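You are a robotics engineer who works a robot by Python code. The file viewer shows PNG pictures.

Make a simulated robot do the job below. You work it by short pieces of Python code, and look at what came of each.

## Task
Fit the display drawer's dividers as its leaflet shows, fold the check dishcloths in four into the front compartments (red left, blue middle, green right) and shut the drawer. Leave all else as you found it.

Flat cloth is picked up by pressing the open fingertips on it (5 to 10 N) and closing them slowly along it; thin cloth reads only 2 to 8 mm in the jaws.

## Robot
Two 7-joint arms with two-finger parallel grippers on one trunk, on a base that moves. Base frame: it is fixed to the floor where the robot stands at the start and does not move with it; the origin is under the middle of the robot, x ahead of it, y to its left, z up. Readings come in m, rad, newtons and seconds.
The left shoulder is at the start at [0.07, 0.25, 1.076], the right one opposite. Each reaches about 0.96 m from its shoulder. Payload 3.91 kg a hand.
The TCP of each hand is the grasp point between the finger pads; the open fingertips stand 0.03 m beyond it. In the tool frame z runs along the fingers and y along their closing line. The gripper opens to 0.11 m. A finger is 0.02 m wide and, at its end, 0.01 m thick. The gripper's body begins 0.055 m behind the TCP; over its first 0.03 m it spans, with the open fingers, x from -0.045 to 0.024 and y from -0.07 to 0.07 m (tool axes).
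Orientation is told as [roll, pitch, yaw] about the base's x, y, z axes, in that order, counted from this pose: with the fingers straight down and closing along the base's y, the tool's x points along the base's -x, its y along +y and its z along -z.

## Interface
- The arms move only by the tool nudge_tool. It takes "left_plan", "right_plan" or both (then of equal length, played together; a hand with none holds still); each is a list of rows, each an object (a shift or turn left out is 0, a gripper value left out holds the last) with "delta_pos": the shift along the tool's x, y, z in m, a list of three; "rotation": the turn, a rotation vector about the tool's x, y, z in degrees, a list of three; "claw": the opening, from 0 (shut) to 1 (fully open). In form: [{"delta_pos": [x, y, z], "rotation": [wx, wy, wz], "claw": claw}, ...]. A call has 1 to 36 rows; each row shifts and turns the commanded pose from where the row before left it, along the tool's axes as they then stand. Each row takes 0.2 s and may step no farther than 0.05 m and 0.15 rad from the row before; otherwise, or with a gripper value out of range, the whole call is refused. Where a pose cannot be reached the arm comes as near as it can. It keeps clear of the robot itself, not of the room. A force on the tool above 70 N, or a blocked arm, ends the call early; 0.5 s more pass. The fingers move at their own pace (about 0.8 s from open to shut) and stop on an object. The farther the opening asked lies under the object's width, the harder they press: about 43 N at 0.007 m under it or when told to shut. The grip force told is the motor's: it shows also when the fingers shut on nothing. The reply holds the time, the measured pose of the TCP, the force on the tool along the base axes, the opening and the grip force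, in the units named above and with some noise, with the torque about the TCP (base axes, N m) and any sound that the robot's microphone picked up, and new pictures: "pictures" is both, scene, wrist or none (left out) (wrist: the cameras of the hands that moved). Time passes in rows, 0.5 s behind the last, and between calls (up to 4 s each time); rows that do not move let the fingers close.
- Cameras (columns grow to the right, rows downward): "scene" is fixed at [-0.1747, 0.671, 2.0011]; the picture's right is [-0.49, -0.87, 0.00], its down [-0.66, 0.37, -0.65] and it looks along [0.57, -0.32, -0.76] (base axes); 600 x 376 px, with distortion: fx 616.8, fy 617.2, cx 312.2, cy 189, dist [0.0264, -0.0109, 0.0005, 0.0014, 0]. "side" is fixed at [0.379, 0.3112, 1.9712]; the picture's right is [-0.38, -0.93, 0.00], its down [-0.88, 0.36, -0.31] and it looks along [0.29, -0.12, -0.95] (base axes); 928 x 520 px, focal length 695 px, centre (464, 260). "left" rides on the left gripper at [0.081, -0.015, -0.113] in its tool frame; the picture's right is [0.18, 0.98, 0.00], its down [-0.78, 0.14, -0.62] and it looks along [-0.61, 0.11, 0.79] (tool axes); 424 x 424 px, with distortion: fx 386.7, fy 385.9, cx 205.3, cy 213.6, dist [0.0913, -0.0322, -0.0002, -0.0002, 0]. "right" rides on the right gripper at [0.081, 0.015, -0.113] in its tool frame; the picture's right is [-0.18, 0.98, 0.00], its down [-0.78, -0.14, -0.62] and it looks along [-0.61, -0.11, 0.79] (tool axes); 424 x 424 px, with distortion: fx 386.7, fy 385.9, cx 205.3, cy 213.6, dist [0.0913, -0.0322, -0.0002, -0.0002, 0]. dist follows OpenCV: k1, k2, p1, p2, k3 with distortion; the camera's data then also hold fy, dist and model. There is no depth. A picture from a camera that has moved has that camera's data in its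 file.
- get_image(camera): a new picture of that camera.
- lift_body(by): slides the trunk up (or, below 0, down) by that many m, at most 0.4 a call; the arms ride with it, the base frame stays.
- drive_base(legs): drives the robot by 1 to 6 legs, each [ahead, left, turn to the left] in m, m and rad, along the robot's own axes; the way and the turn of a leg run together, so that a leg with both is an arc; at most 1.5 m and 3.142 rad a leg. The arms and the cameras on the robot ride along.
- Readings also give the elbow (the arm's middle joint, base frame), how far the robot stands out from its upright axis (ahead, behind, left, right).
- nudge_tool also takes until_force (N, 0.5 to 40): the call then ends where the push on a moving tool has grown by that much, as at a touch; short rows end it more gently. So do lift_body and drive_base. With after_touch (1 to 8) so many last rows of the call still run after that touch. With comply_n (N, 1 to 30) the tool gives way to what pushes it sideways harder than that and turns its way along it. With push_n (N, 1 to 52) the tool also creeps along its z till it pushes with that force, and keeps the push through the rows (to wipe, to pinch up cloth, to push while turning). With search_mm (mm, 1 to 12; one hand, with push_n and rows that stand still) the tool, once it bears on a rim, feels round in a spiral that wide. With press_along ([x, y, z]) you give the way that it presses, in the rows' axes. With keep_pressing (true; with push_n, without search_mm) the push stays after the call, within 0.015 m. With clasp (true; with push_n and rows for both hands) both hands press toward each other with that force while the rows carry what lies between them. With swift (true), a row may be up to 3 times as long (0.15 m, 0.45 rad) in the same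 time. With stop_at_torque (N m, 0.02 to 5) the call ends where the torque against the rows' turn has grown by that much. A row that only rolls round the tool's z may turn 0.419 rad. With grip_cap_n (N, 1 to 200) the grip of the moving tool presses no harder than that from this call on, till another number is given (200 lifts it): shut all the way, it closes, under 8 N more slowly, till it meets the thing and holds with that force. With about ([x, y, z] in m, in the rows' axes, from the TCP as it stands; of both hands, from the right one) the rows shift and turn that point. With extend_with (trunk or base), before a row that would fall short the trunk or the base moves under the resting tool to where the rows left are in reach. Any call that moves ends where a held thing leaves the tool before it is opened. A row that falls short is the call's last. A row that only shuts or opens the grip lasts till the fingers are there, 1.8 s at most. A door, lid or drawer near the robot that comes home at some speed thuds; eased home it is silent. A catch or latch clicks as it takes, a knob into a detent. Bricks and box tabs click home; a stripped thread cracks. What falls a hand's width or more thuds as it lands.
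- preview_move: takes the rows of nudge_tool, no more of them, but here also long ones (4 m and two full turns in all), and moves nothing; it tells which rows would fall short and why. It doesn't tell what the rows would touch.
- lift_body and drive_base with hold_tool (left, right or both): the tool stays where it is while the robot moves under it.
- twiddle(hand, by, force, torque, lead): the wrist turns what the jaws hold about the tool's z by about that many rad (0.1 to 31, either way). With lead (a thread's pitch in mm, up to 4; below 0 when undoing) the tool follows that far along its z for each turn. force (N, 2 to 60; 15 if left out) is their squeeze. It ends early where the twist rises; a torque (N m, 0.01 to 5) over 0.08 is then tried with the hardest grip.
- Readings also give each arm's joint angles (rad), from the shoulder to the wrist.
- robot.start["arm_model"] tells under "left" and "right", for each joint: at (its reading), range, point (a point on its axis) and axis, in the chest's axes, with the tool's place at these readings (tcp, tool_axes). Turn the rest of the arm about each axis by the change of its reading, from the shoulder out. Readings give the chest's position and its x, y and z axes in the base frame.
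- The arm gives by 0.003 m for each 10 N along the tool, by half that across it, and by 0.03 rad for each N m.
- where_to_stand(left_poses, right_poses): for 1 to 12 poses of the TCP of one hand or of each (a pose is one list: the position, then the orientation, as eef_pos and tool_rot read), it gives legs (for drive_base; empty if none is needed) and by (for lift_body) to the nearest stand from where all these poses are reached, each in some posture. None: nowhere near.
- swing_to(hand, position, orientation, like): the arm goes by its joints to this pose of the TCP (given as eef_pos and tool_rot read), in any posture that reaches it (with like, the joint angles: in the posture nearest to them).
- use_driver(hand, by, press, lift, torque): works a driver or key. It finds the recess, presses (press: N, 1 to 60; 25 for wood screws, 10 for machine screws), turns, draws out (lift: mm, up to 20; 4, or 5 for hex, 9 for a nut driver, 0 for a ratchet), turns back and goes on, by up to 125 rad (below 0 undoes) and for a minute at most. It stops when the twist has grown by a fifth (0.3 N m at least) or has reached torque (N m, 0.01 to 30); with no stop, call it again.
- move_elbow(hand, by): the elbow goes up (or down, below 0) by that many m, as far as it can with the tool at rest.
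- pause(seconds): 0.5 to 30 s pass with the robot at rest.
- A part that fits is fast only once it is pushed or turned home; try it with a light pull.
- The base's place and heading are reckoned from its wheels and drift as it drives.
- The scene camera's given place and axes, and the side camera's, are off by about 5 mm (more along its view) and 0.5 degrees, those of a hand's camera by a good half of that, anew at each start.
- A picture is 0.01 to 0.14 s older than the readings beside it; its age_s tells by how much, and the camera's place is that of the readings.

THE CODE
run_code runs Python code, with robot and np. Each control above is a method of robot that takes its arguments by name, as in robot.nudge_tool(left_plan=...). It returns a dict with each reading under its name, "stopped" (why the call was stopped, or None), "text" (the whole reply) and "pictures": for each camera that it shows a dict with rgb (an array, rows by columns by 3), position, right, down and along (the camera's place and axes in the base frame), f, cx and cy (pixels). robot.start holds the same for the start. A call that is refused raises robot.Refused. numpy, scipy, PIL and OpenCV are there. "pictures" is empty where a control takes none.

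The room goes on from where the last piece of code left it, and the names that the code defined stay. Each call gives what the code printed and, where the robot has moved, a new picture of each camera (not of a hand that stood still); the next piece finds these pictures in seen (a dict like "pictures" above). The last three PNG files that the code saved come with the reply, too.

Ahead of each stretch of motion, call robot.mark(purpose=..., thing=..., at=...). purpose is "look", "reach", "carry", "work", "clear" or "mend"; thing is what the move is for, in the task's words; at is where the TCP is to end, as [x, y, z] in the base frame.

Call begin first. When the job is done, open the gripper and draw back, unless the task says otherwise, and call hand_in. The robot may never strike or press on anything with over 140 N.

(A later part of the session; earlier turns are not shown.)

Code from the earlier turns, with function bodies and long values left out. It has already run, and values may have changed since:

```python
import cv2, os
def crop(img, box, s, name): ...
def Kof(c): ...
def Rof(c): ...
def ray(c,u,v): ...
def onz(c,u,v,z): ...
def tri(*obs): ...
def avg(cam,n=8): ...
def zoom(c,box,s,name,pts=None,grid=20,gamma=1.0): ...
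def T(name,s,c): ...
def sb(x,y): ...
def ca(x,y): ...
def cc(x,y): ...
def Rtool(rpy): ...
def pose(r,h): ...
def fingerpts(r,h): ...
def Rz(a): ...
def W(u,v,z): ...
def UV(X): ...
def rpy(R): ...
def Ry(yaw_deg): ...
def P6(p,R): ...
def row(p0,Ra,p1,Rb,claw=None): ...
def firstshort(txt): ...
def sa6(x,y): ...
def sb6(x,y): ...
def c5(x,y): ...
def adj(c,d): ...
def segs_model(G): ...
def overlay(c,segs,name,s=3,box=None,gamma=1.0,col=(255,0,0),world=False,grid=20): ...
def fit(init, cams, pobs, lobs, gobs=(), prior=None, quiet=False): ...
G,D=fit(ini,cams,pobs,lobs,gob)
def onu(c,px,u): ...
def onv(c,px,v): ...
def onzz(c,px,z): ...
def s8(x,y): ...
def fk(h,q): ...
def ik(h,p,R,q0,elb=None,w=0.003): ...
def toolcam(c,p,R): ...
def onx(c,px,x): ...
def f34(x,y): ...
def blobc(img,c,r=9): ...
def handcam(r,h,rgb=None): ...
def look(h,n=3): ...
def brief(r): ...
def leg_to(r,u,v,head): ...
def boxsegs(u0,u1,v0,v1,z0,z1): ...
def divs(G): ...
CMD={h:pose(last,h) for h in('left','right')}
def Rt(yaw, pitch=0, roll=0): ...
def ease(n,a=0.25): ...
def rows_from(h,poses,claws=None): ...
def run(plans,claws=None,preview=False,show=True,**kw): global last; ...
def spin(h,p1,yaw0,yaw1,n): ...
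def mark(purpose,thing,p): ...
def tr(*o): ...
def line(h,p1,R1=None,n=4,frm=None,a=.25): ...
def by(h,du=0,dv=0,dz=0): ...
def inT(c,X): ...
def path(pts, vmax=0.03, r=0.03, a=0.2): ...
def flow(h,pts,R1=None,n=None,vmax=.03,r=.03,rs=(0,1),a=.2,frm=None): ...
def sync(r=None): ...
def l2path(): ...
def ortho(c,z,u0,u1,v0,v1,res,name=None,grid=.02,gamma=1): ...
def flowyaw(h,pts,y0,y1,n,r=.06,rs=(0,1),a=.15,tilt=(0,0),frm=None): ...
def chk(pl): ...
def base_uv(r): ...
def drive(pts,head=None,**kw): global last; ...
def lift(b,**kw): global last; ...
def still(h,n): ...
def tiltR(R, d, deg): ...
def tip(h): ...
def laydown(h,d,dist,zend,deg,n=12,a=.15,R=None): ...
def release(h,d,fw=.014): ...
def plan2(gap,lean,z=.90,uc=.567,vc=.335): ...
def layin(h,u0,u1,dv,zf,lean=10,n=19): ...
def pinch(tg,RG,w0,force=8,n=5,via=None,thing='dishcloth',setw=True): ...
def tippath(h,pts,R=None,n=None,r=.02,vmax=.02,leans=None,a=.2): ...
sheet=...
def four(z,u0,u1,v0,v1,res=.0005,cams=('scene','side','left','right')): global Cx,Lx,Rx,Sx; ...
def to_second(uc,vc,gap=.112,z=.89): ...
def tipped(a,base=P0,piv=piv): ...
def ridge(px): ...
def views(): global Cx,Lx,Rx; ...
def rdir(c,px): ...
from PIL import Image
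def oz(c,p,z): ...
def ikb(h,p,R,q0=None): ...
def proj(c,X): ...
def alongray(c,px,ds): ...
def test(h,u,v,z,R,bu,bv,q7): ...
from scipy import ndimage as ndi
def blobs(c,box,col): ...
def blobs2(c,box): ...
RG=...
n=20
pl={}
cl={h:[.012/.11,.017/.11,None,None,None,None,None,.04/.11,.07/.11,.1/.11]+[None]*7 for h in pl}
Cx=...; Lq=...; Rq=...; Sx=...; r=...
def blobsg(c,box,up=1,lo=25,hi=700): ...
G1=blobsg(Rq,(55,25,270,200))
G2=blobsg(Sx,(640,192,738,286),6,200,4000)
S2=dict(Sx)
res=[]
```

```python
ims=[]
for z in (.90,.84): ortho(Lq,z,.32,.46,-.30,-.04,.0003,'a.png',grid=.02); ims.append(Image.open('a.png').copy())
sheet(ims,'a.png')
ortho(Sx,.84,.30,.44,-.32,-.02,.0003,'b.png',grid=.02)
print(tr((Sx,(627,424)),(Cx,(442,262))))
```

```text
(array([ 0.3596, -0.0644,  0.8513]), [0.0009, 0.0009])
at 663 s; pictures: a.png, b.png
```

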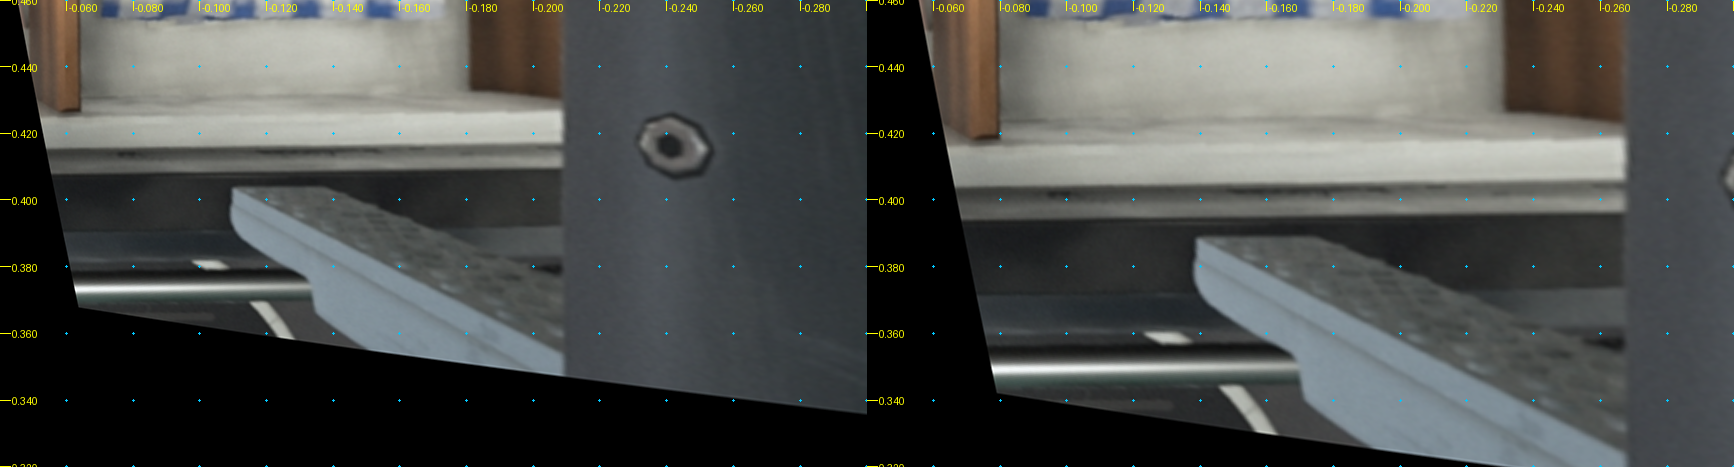

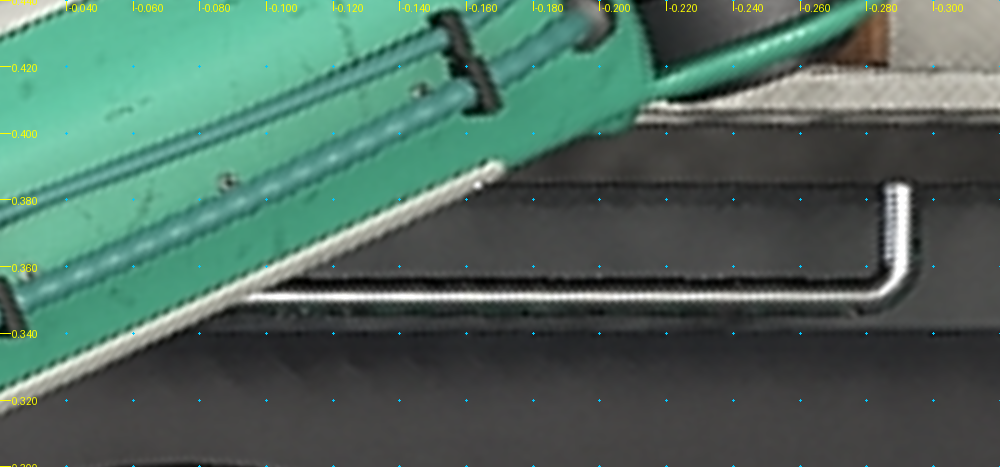

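```python
sync(); n=14
RP=tiltR(Rt(-90),(-1,0),38)
pl={'left':tippath('left',[W(.385,-.15,.955),W(.36,-.163,.91),W(.368,-.163,.876)],RP,n=n,r=.03),'right':line('right',W(.38,-.53,1.06),Rt(120),n=n)}
chk(pl); r=run(pl,preview=True)
if 'every row is in reach' in r['text']:
    mark('reach','drawer',pl['left'][-1][0])
    r=run(pl,{'left':[.06/.11,.03/.11,0]+[None]*(n-3)})
    Cx=adj(avg('scene',10),D['C']); Sx=adj(avg('side',10),D['S'])
    ortho(Sx,.815,.40,.75,-.50,.14,.0004,'a.png',grid=.04)
    S2=dict(Sx); S2['position']=Sx['position']+W(.004,.016,0)
    C_=blobs2(Lq,(160,50,385,240)); A_=blobs(Sx,(540,248,665,365),'b'); res=[]
    for b_ in C_:
        cand=[tr((S2,a),(Lq,b_)) for a in A_]; cand=[(X,e[0]) for X,e in cand if .79<X[2]<.86 and e[0]<.003]
        if cand: res.append(min(cand,key=lambda t:abs(t[0][2]-.818)))
    res.sort(key=lambda t:(-round(t[0][0]/.03+.3),-t[0][1]))
    for X,e in res: print(X,e)
```

```text
left 14 max step 0.0178 3.38 (8.59)
right 14 max step 0.0173 2.15 (8.59)
every row is in reach
t 667.1 stopped None
left uvz [ 0.3499 -0.1625  0.8984] rpy [ 38.39   0.11 -89.9 ] F [ 0.6 -0.5  0.7] T [0.03 0.11 0.03] w 0.0 g 31.8 q [ 1.58  0.44 -2.13  2.36  0.56 -1.51  0.56]
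right uvz [ 0.3794 -0.5299  1.0601] rpy [ -0.06  -0.11 120.09] F [ 0.1 -0.8 -0.7] T [0.09 0.   0.  ] w 0.0998 g 0.0 q [ 1.75  1.09 -1.63  2.17 -1.45  1.6   2.13]
{"left joints allow a turn about the tool's z of": [4.014, -4.363], "right joints allow a turn about the tool's z of": [0.873, -5.061]}
[ 0.5734 -0.0966  0.8167] 0.0011
[ 0.5462 -0.0989  0.8018] 0.0019
[ 0.5743 -0.1242  0.8158] 0.0018
[ 0.5735 -0.1526  0.8172] 0.0018
[ 0.5734 -0.1809  0.8214] 0.0016
[ 0.5735 -0.2089  0.8199] 0.0014
[ 0.5165 -0.0996  0.8034] 0.0021
[ 0.5452 -0.1242  0.8124] 0.002
[ 0.5447 -0.152   0.8138] 0.002
[ 0.5447 -0.181   0.8167] 0.0017
[ 0.5447 -0.2086  0.8213] 0.0014
[ 0.4869 -0.0996  0.8072] 0.0024
[ 0.5149 -0.1231  0.8152] 0.0021
[ 0.5143 -0.1513  0.8181] 0.0019
[ 0.5151 -0.1789  0.8227] 0.0016
[ 0.5152 -0.2072  0.8272] 0.0014
[ 0.4594 -0.1111  0.8515] 0.0012
[ 0.4841 -0.119   0.8291] 0.002
[ 0.4585 -0.1449  0.836 ] 0.0011
[ 0.4856 -0.1481  0.8276] 0.0016
[ 0.4592 -0.1753  0.8272] 0.0008
[ 0.4856 -0.1771  0.8239] 0.0014
[ 0.4587 -0.2046  0.8275] 0.0006
[ 0.4854 -0.2061  0.8267] 0.0011
at 667 s; pictures: scene, right, left, side, a.png
```

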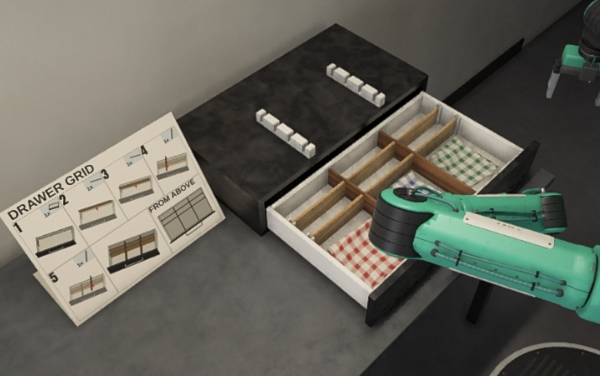

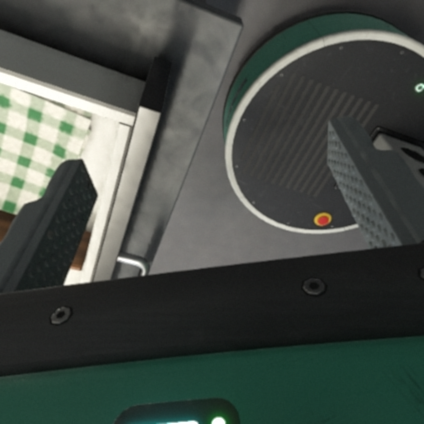

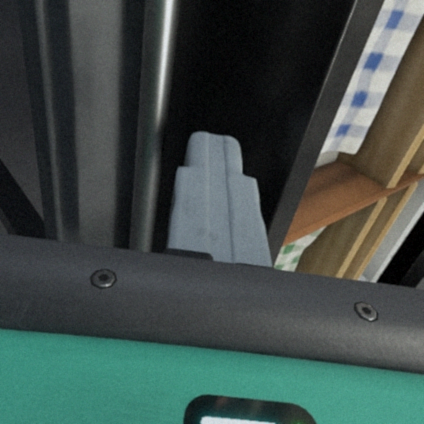

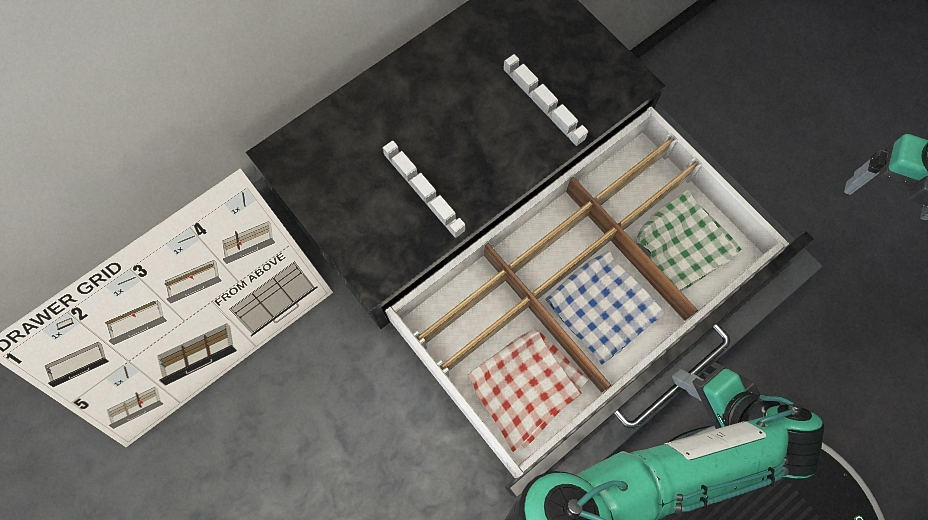

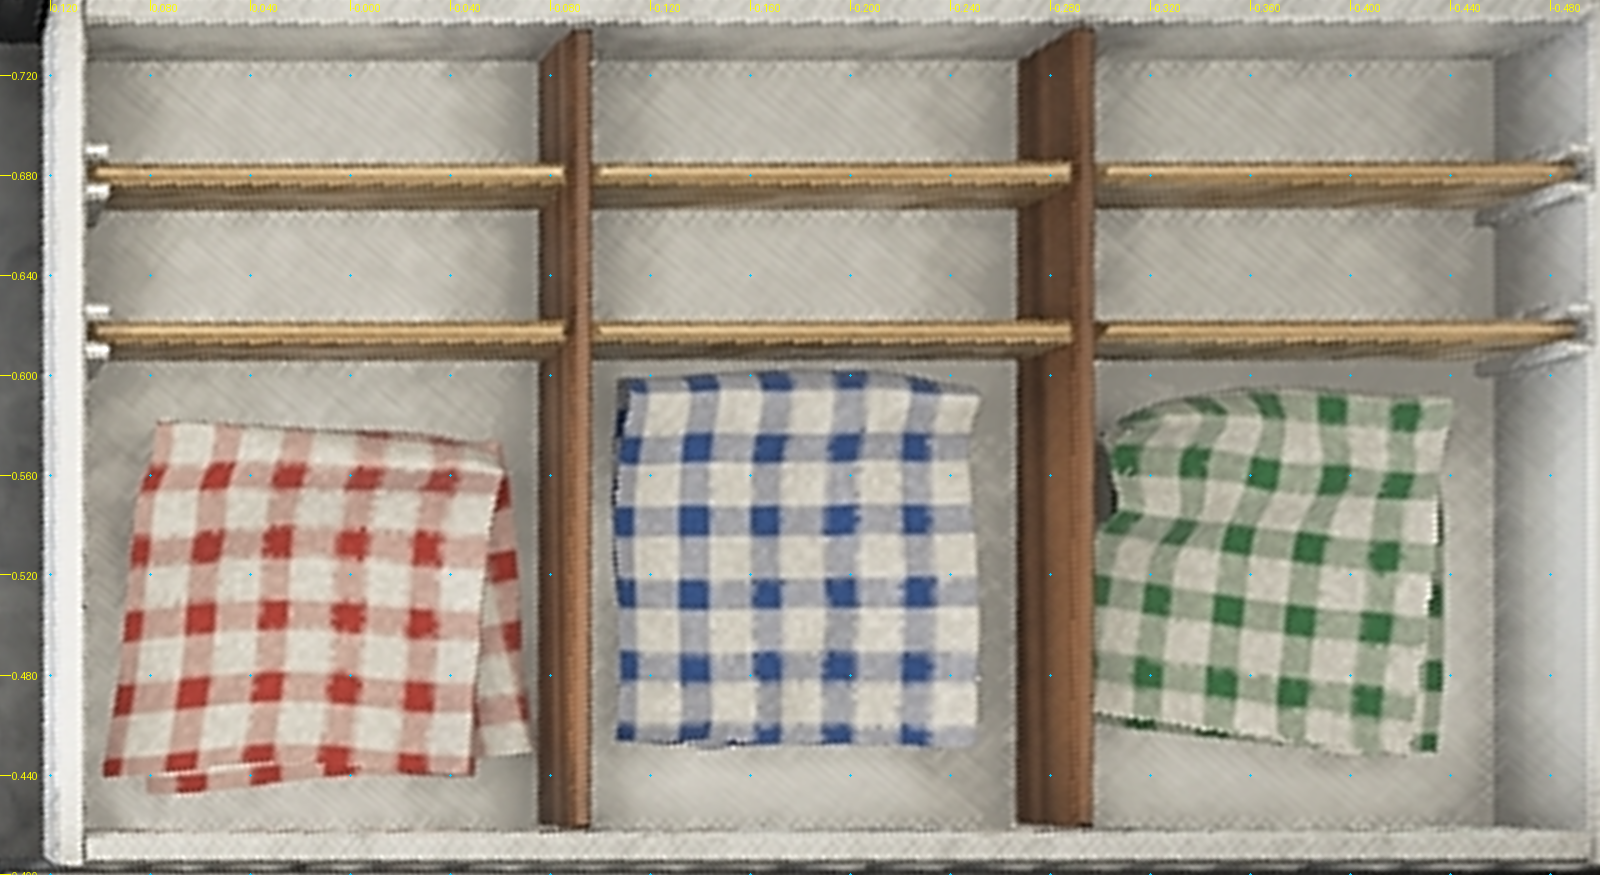

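```python
zoom(Lq,(150,40,400,250),5,'z.png',grid=0,gamma=1.1)
zoom(Sx,(535,240,675,375),9,'b.png',grid=0)
```

```text
at 667 s; pictures: z.png, b.png
```

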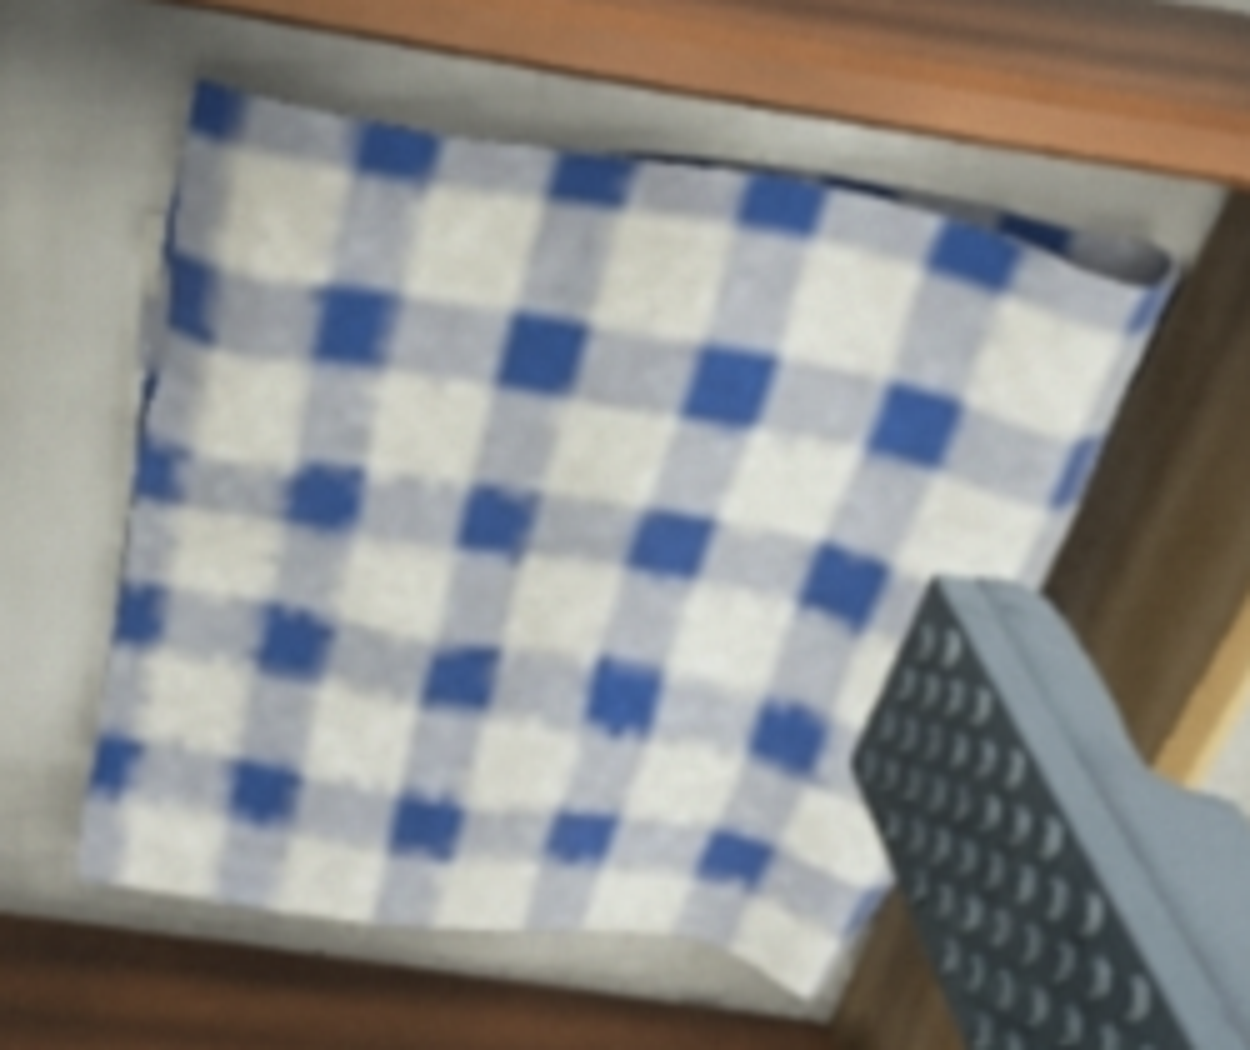

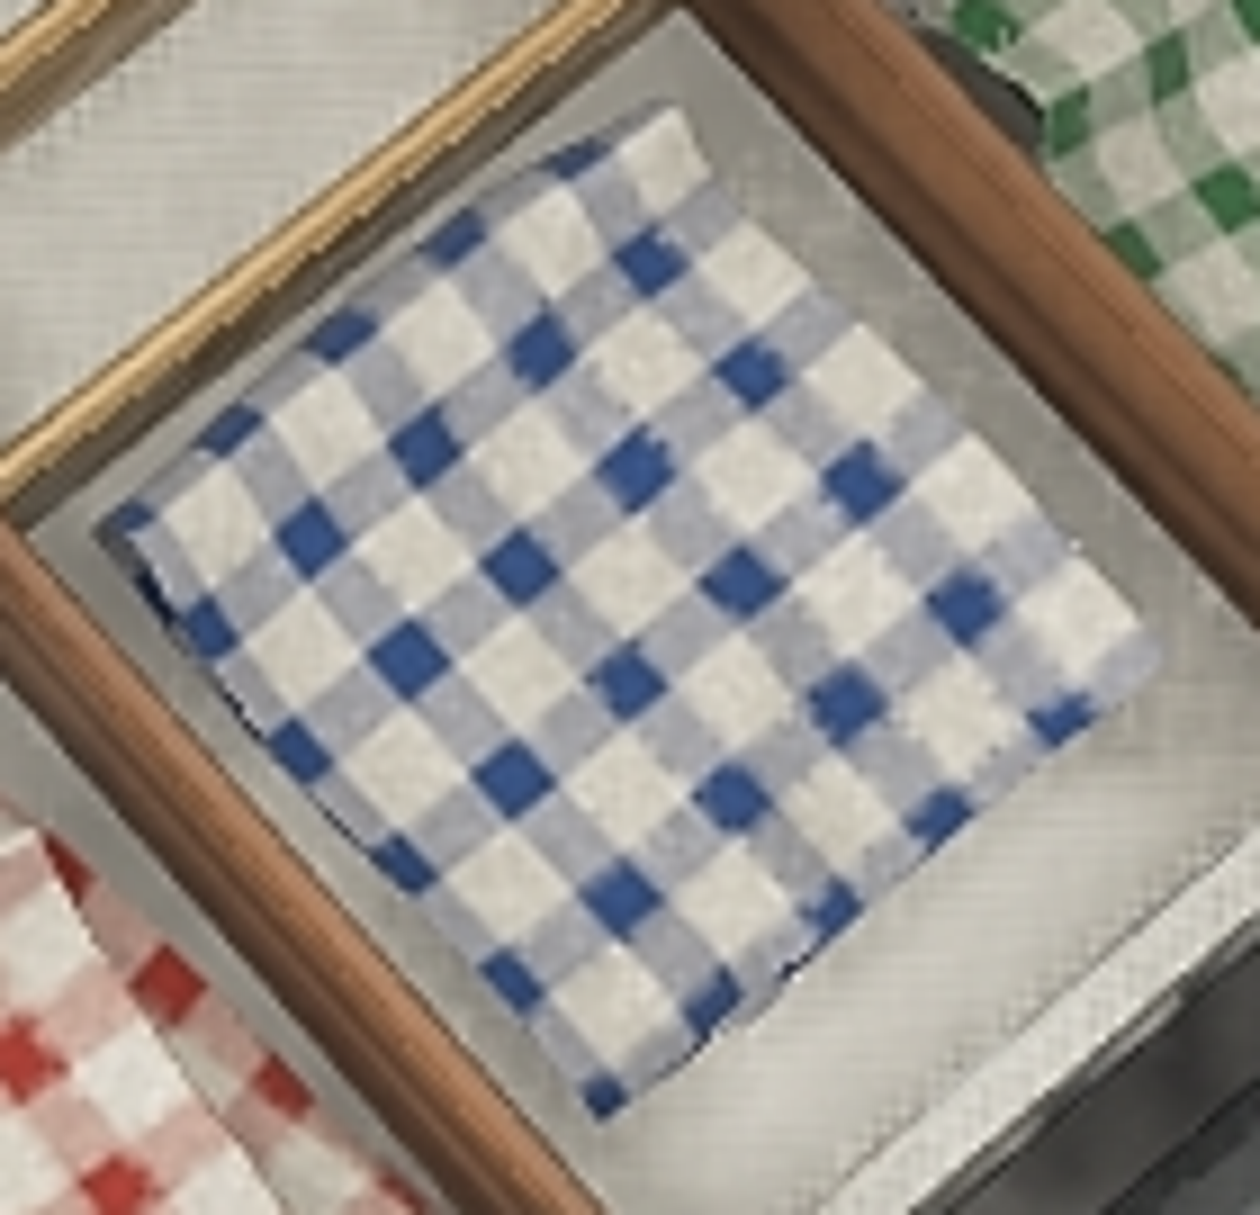

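```python
sync()
t0=W(.368,-.163,.876)
us=[.374,.380,.386]+list(.386+(.690-.386)*np.array(ease(24,.25)))
pl={'left':[(W(u,-.163,.876)-.03*RP[:,2],RP) for u in us]}
chk(pl); r=run(pl,preview=True)
if 'every row is in reach' in r['text']:
    mark('work','drawer',pl['left'][-1][0])
    r=run(pl)
    Sx=adj(avg('side',4),D['S']); ortho(Sx,.90,.62,.82,-.52,.18,.0005,'a.png',grid=.04)
```

```text
left 27 max step 0.0166 0.42 (8.59)
every row is in reach
t 673.0 stopped None
left uvz [ 0.6717 -0.1603  0.8995] rpy [ 37.59   0.   -89.44] F [-4.7  4.5 -0.5] T [0.1  0.24 0.23] w 0.0 g 31.6 q [ 1.62  0.34 -2.05  1.42  0.96 -0.9  -0.11]
right uvz [ 0.38   -0.5286  1.0596] rpy [ -0.06  -0.11 120.09] F [-0.  -0.7 -0.9] T [ 0.09 -0.01  0.  ] w 0.0998 g 0.0 q [ 1.75  1.09 -1.63  2.17 -1.45  1.6   2.13]
{"left joints allow a turn about the tool's z of": [3.142, -4.363]}
at 673 s; pictures: scene, left, side, a.png
```

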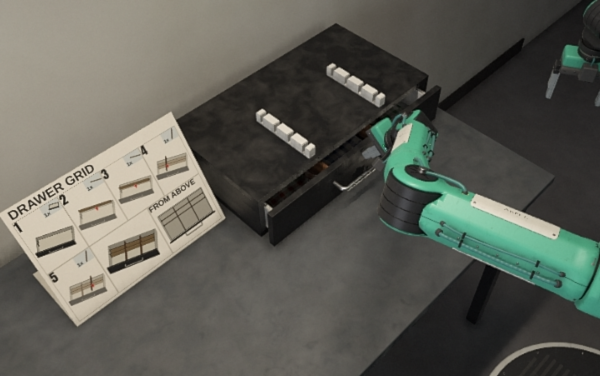

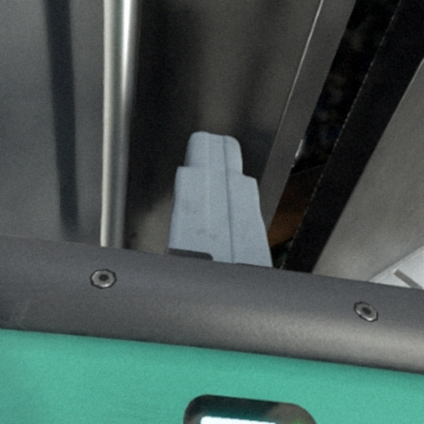

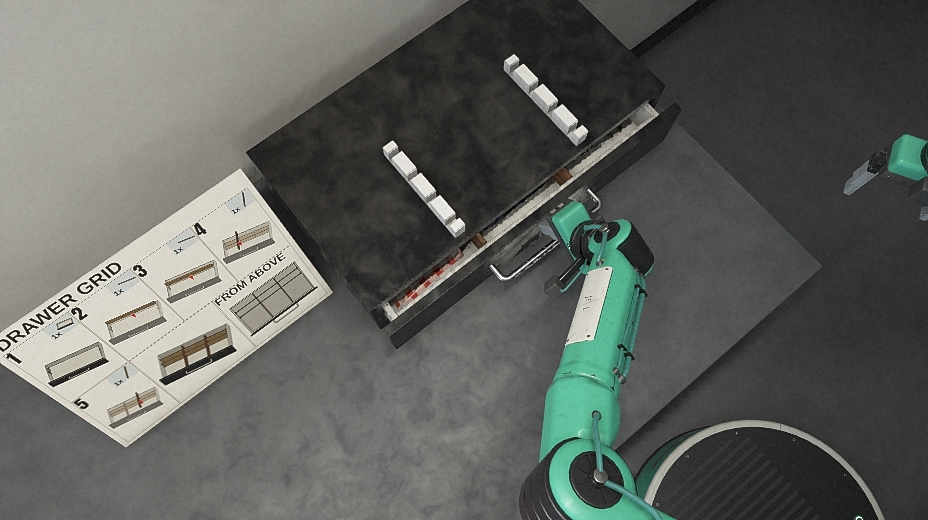

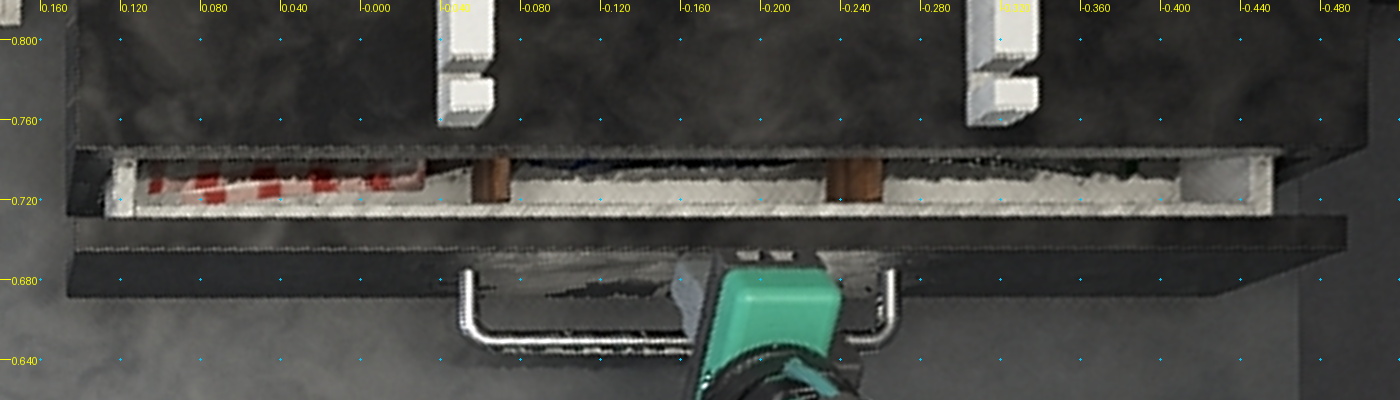

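```python
us=np.linspace(.690,.730,11)[1:]
pl={'left':[(W(u,-.162,.876)-.03*RP[:,2],RP) for u in us]}
mark('work','drawer',W(.72,-.162,.876)-.03*RP[:,2])
r=run(pl,until_force=12)
print(UV(tip('left')))
Sx=adj(avg('side',4),D['S']); ortho(Sx,.90,.62,.82,-.52,.18,.0005,'a.png',grid=.04)
Lx=look('left',5); zoom(Lx,(100,0,424,280),3.5,'z.png',gamma=.5,grid=0)
```

```text
t 675.4 stopped stopped in row 10 (left hand): the force on the tool changed by as much as was asked; the commanded pose now lies on the row's line, as far along as the tool got
left uvz [ 0.6994 -0.1622  0.8992] rpy [ 37.82  -0.11 -89.72] F [-3.6  0.2  1.7] T [0.03 0.15 0.09] w 0.0 g 32.4 q [ 1.6   0.3  -2.03  1.3   1.   -0.86 -0.2 ]
right uvz [ 0.3798 -0.5293  1.0597] rpy [ -0.06  -0.11 120.09] F [ 0.3 -0.8 -0.8] T [0.1  0.03 0.  ] w 0.0998 g 0.0 q [ 1.75  1.09 -1.63  2.17 -1.45  1.6   2.13]
{"left joints allow a turn about the tool's z of": [2.967, -4.363], 'heard': 'thud', 'stopped in row 10 (left hand)': "the force on the tool changed by as much as was asked; the commanded pose now lies on the row's line, as far along as the tool got"}
[ 0.7178 -0.1621  0.8755]
at 675 s; pictures: scene, left, side, a.png, z.png
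```

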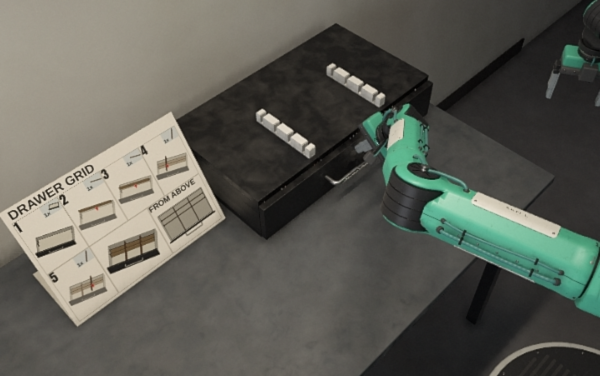

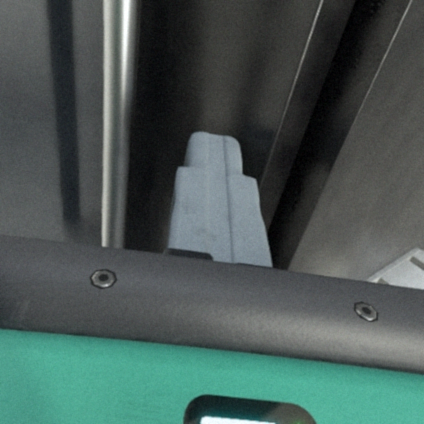

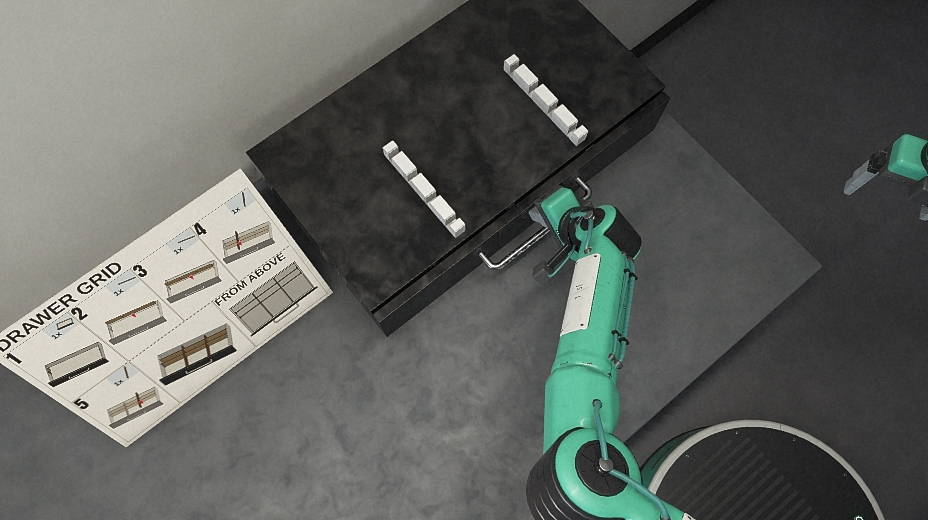

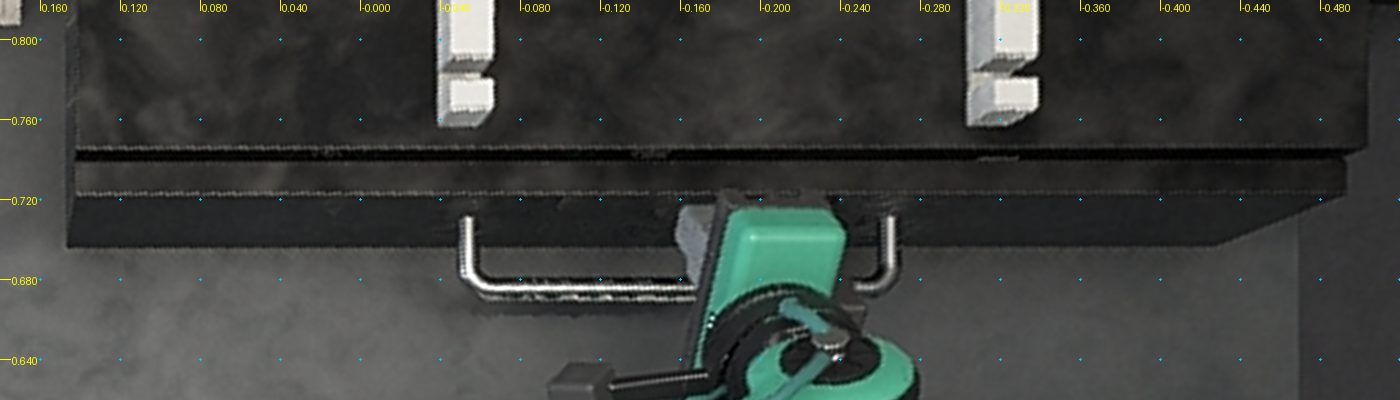

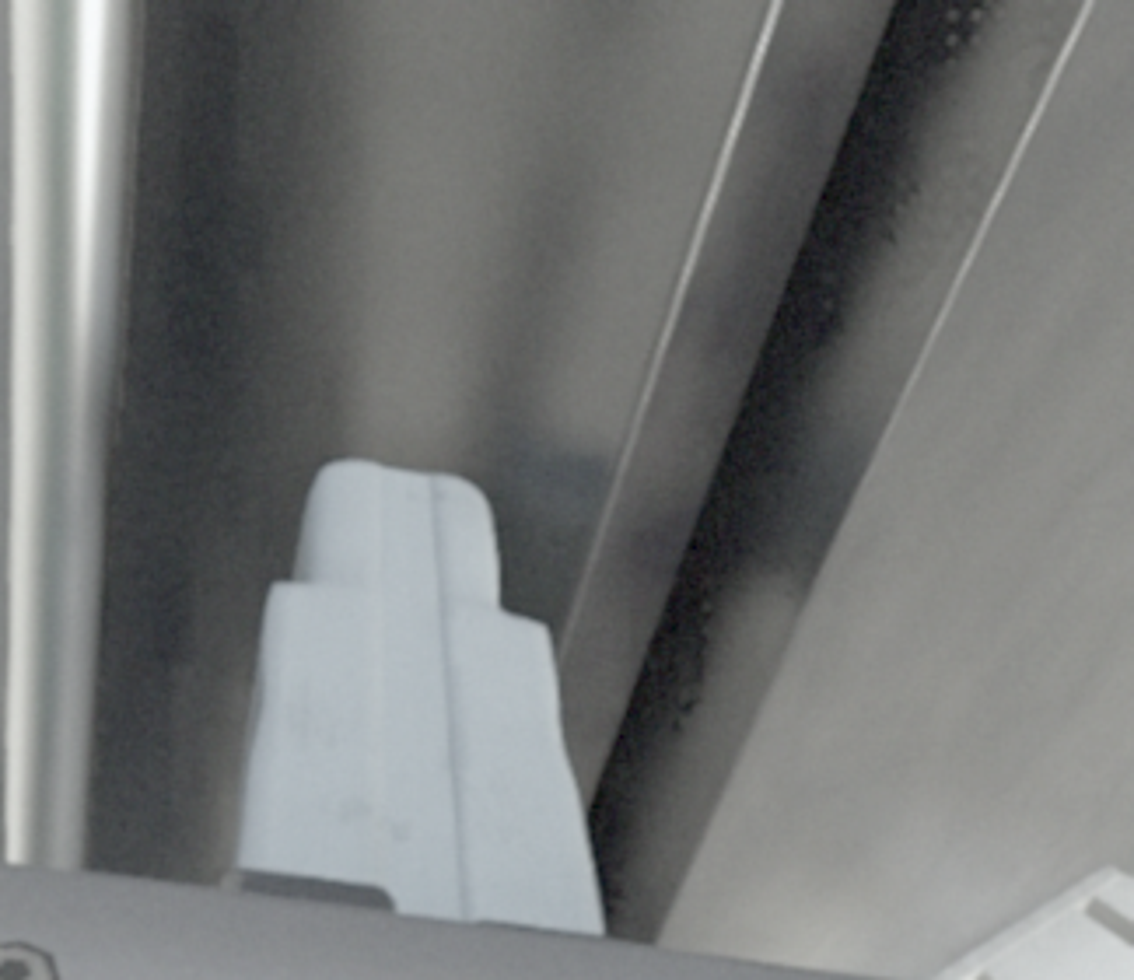

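```python
sync(); n=15
pl={'left':flow('left',[by('left',-.06,0,.03),W(.42,0,1.06)],Rt(-60),n=n,r=.06,rs=(.2,1))}
chk(pl); r=run(pl,preview=True)
if 'every row is in reach' in r['text']:
    mark('clear','drawer',pl['left'][-1][0])
    r=run(pl,{'left':[0,0,0,0,.3,.6,1]+[None]*(n-7)})
    Sx=adj(avg('side',5),D['S']); ortho(Sx,.90,.62,.82,-.52,.18,.0005,'a.png',grid=.04)
    s0=robot.start['pictures']
    Image.fromarray(np.hstack([s0['scene']['rgb'],avg('scene',3)['rgb']])).resize((1800,564),Image.LANCZOS).save('b.png')
```

```text
left 15 max step 0.0301 4.9 (8.59)
every row is in reach
t 679.2 stopped None
left uvz [0.4213 0.0019 1.0592] rpy [  0.29   0.   -60.22] F [ 0.4 -0.2  0.7] T [0.02 0.03 0.  ] w 0.1098 g 0.0 q [ 1.97  0.94 -1.92  2.04  1.76 -1.44 -0.  ]
right uvz [ 0.3799 -0.5285  1.0598] rpy [ -0.06  -0.11 120.09] F [ 0.2 -0.6 -0.8] T [0.07 0.02 0.  ] w 0.0998 g 0.0 q [ 1.75  1.09 -1.63  2.17 -1.45  1.6   2.13]
{"left joints allow a turn about the tool's z of": [2.967, -2.967]}
at 679 s; pictures: scene, left, side, a.png, b.png
```

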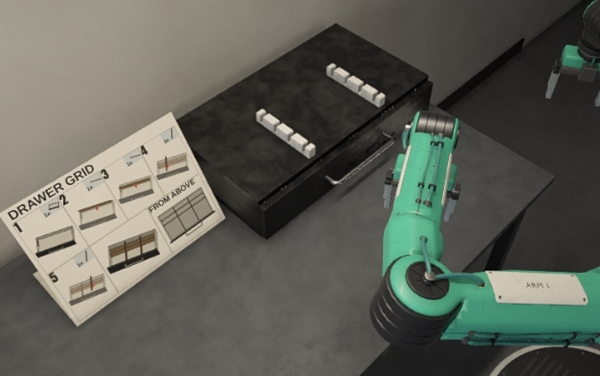

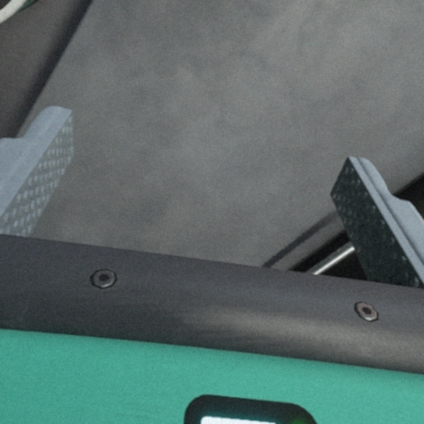

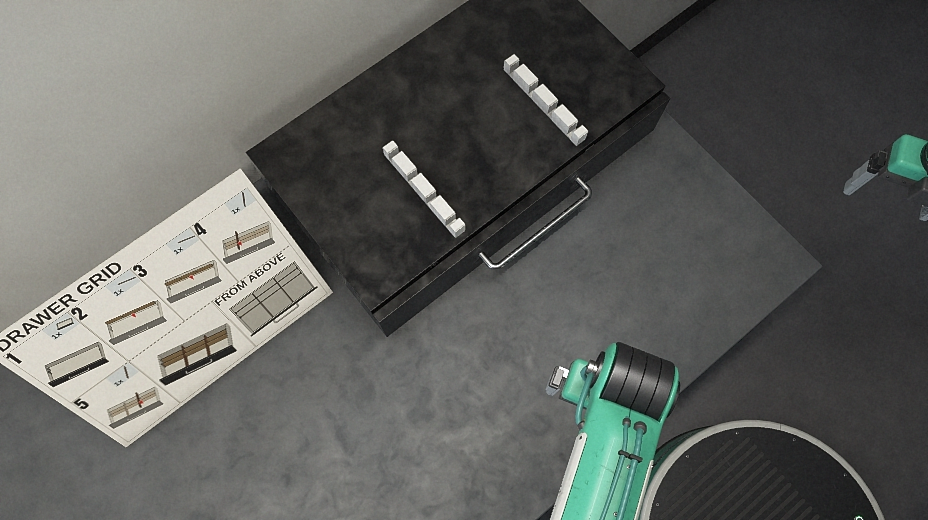

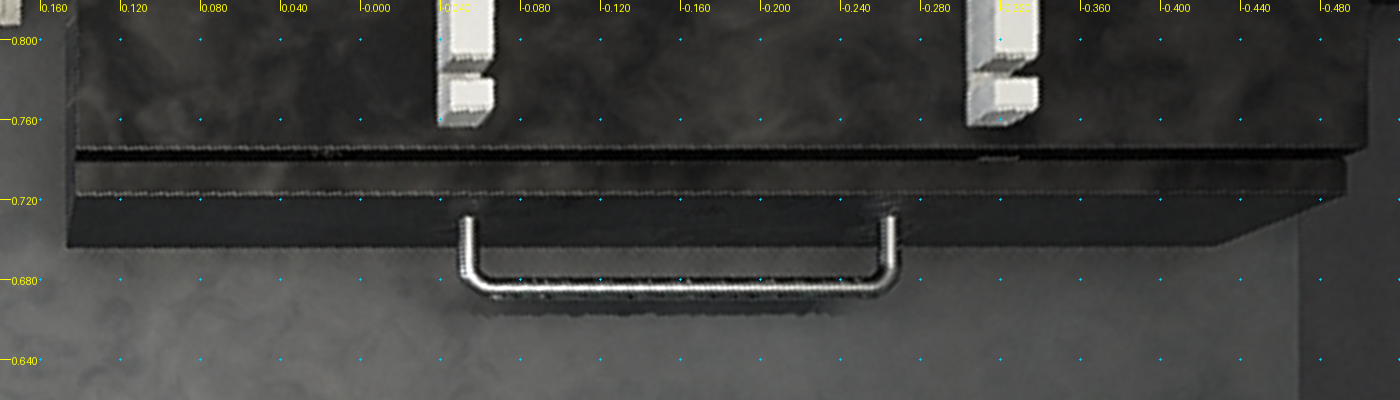

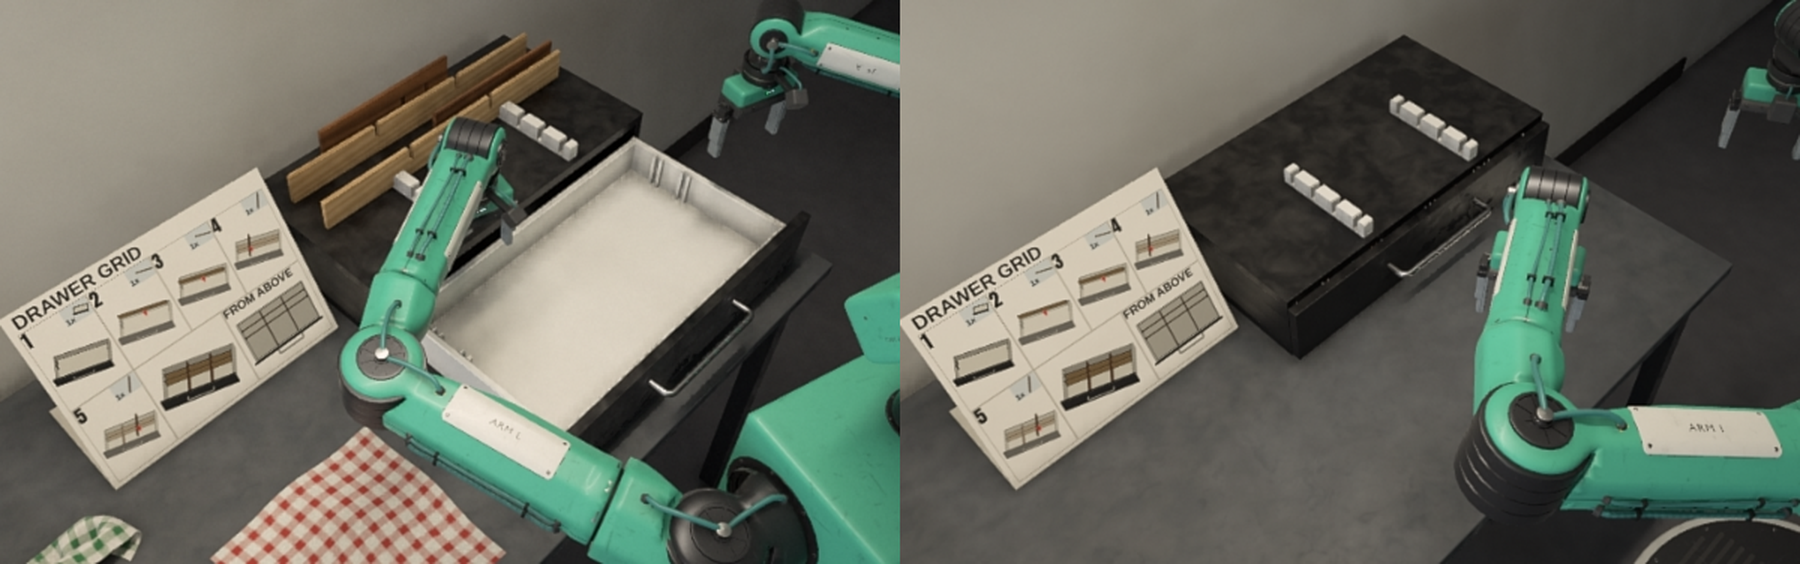

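Request:
hand_in()

```text
Handed in.
```

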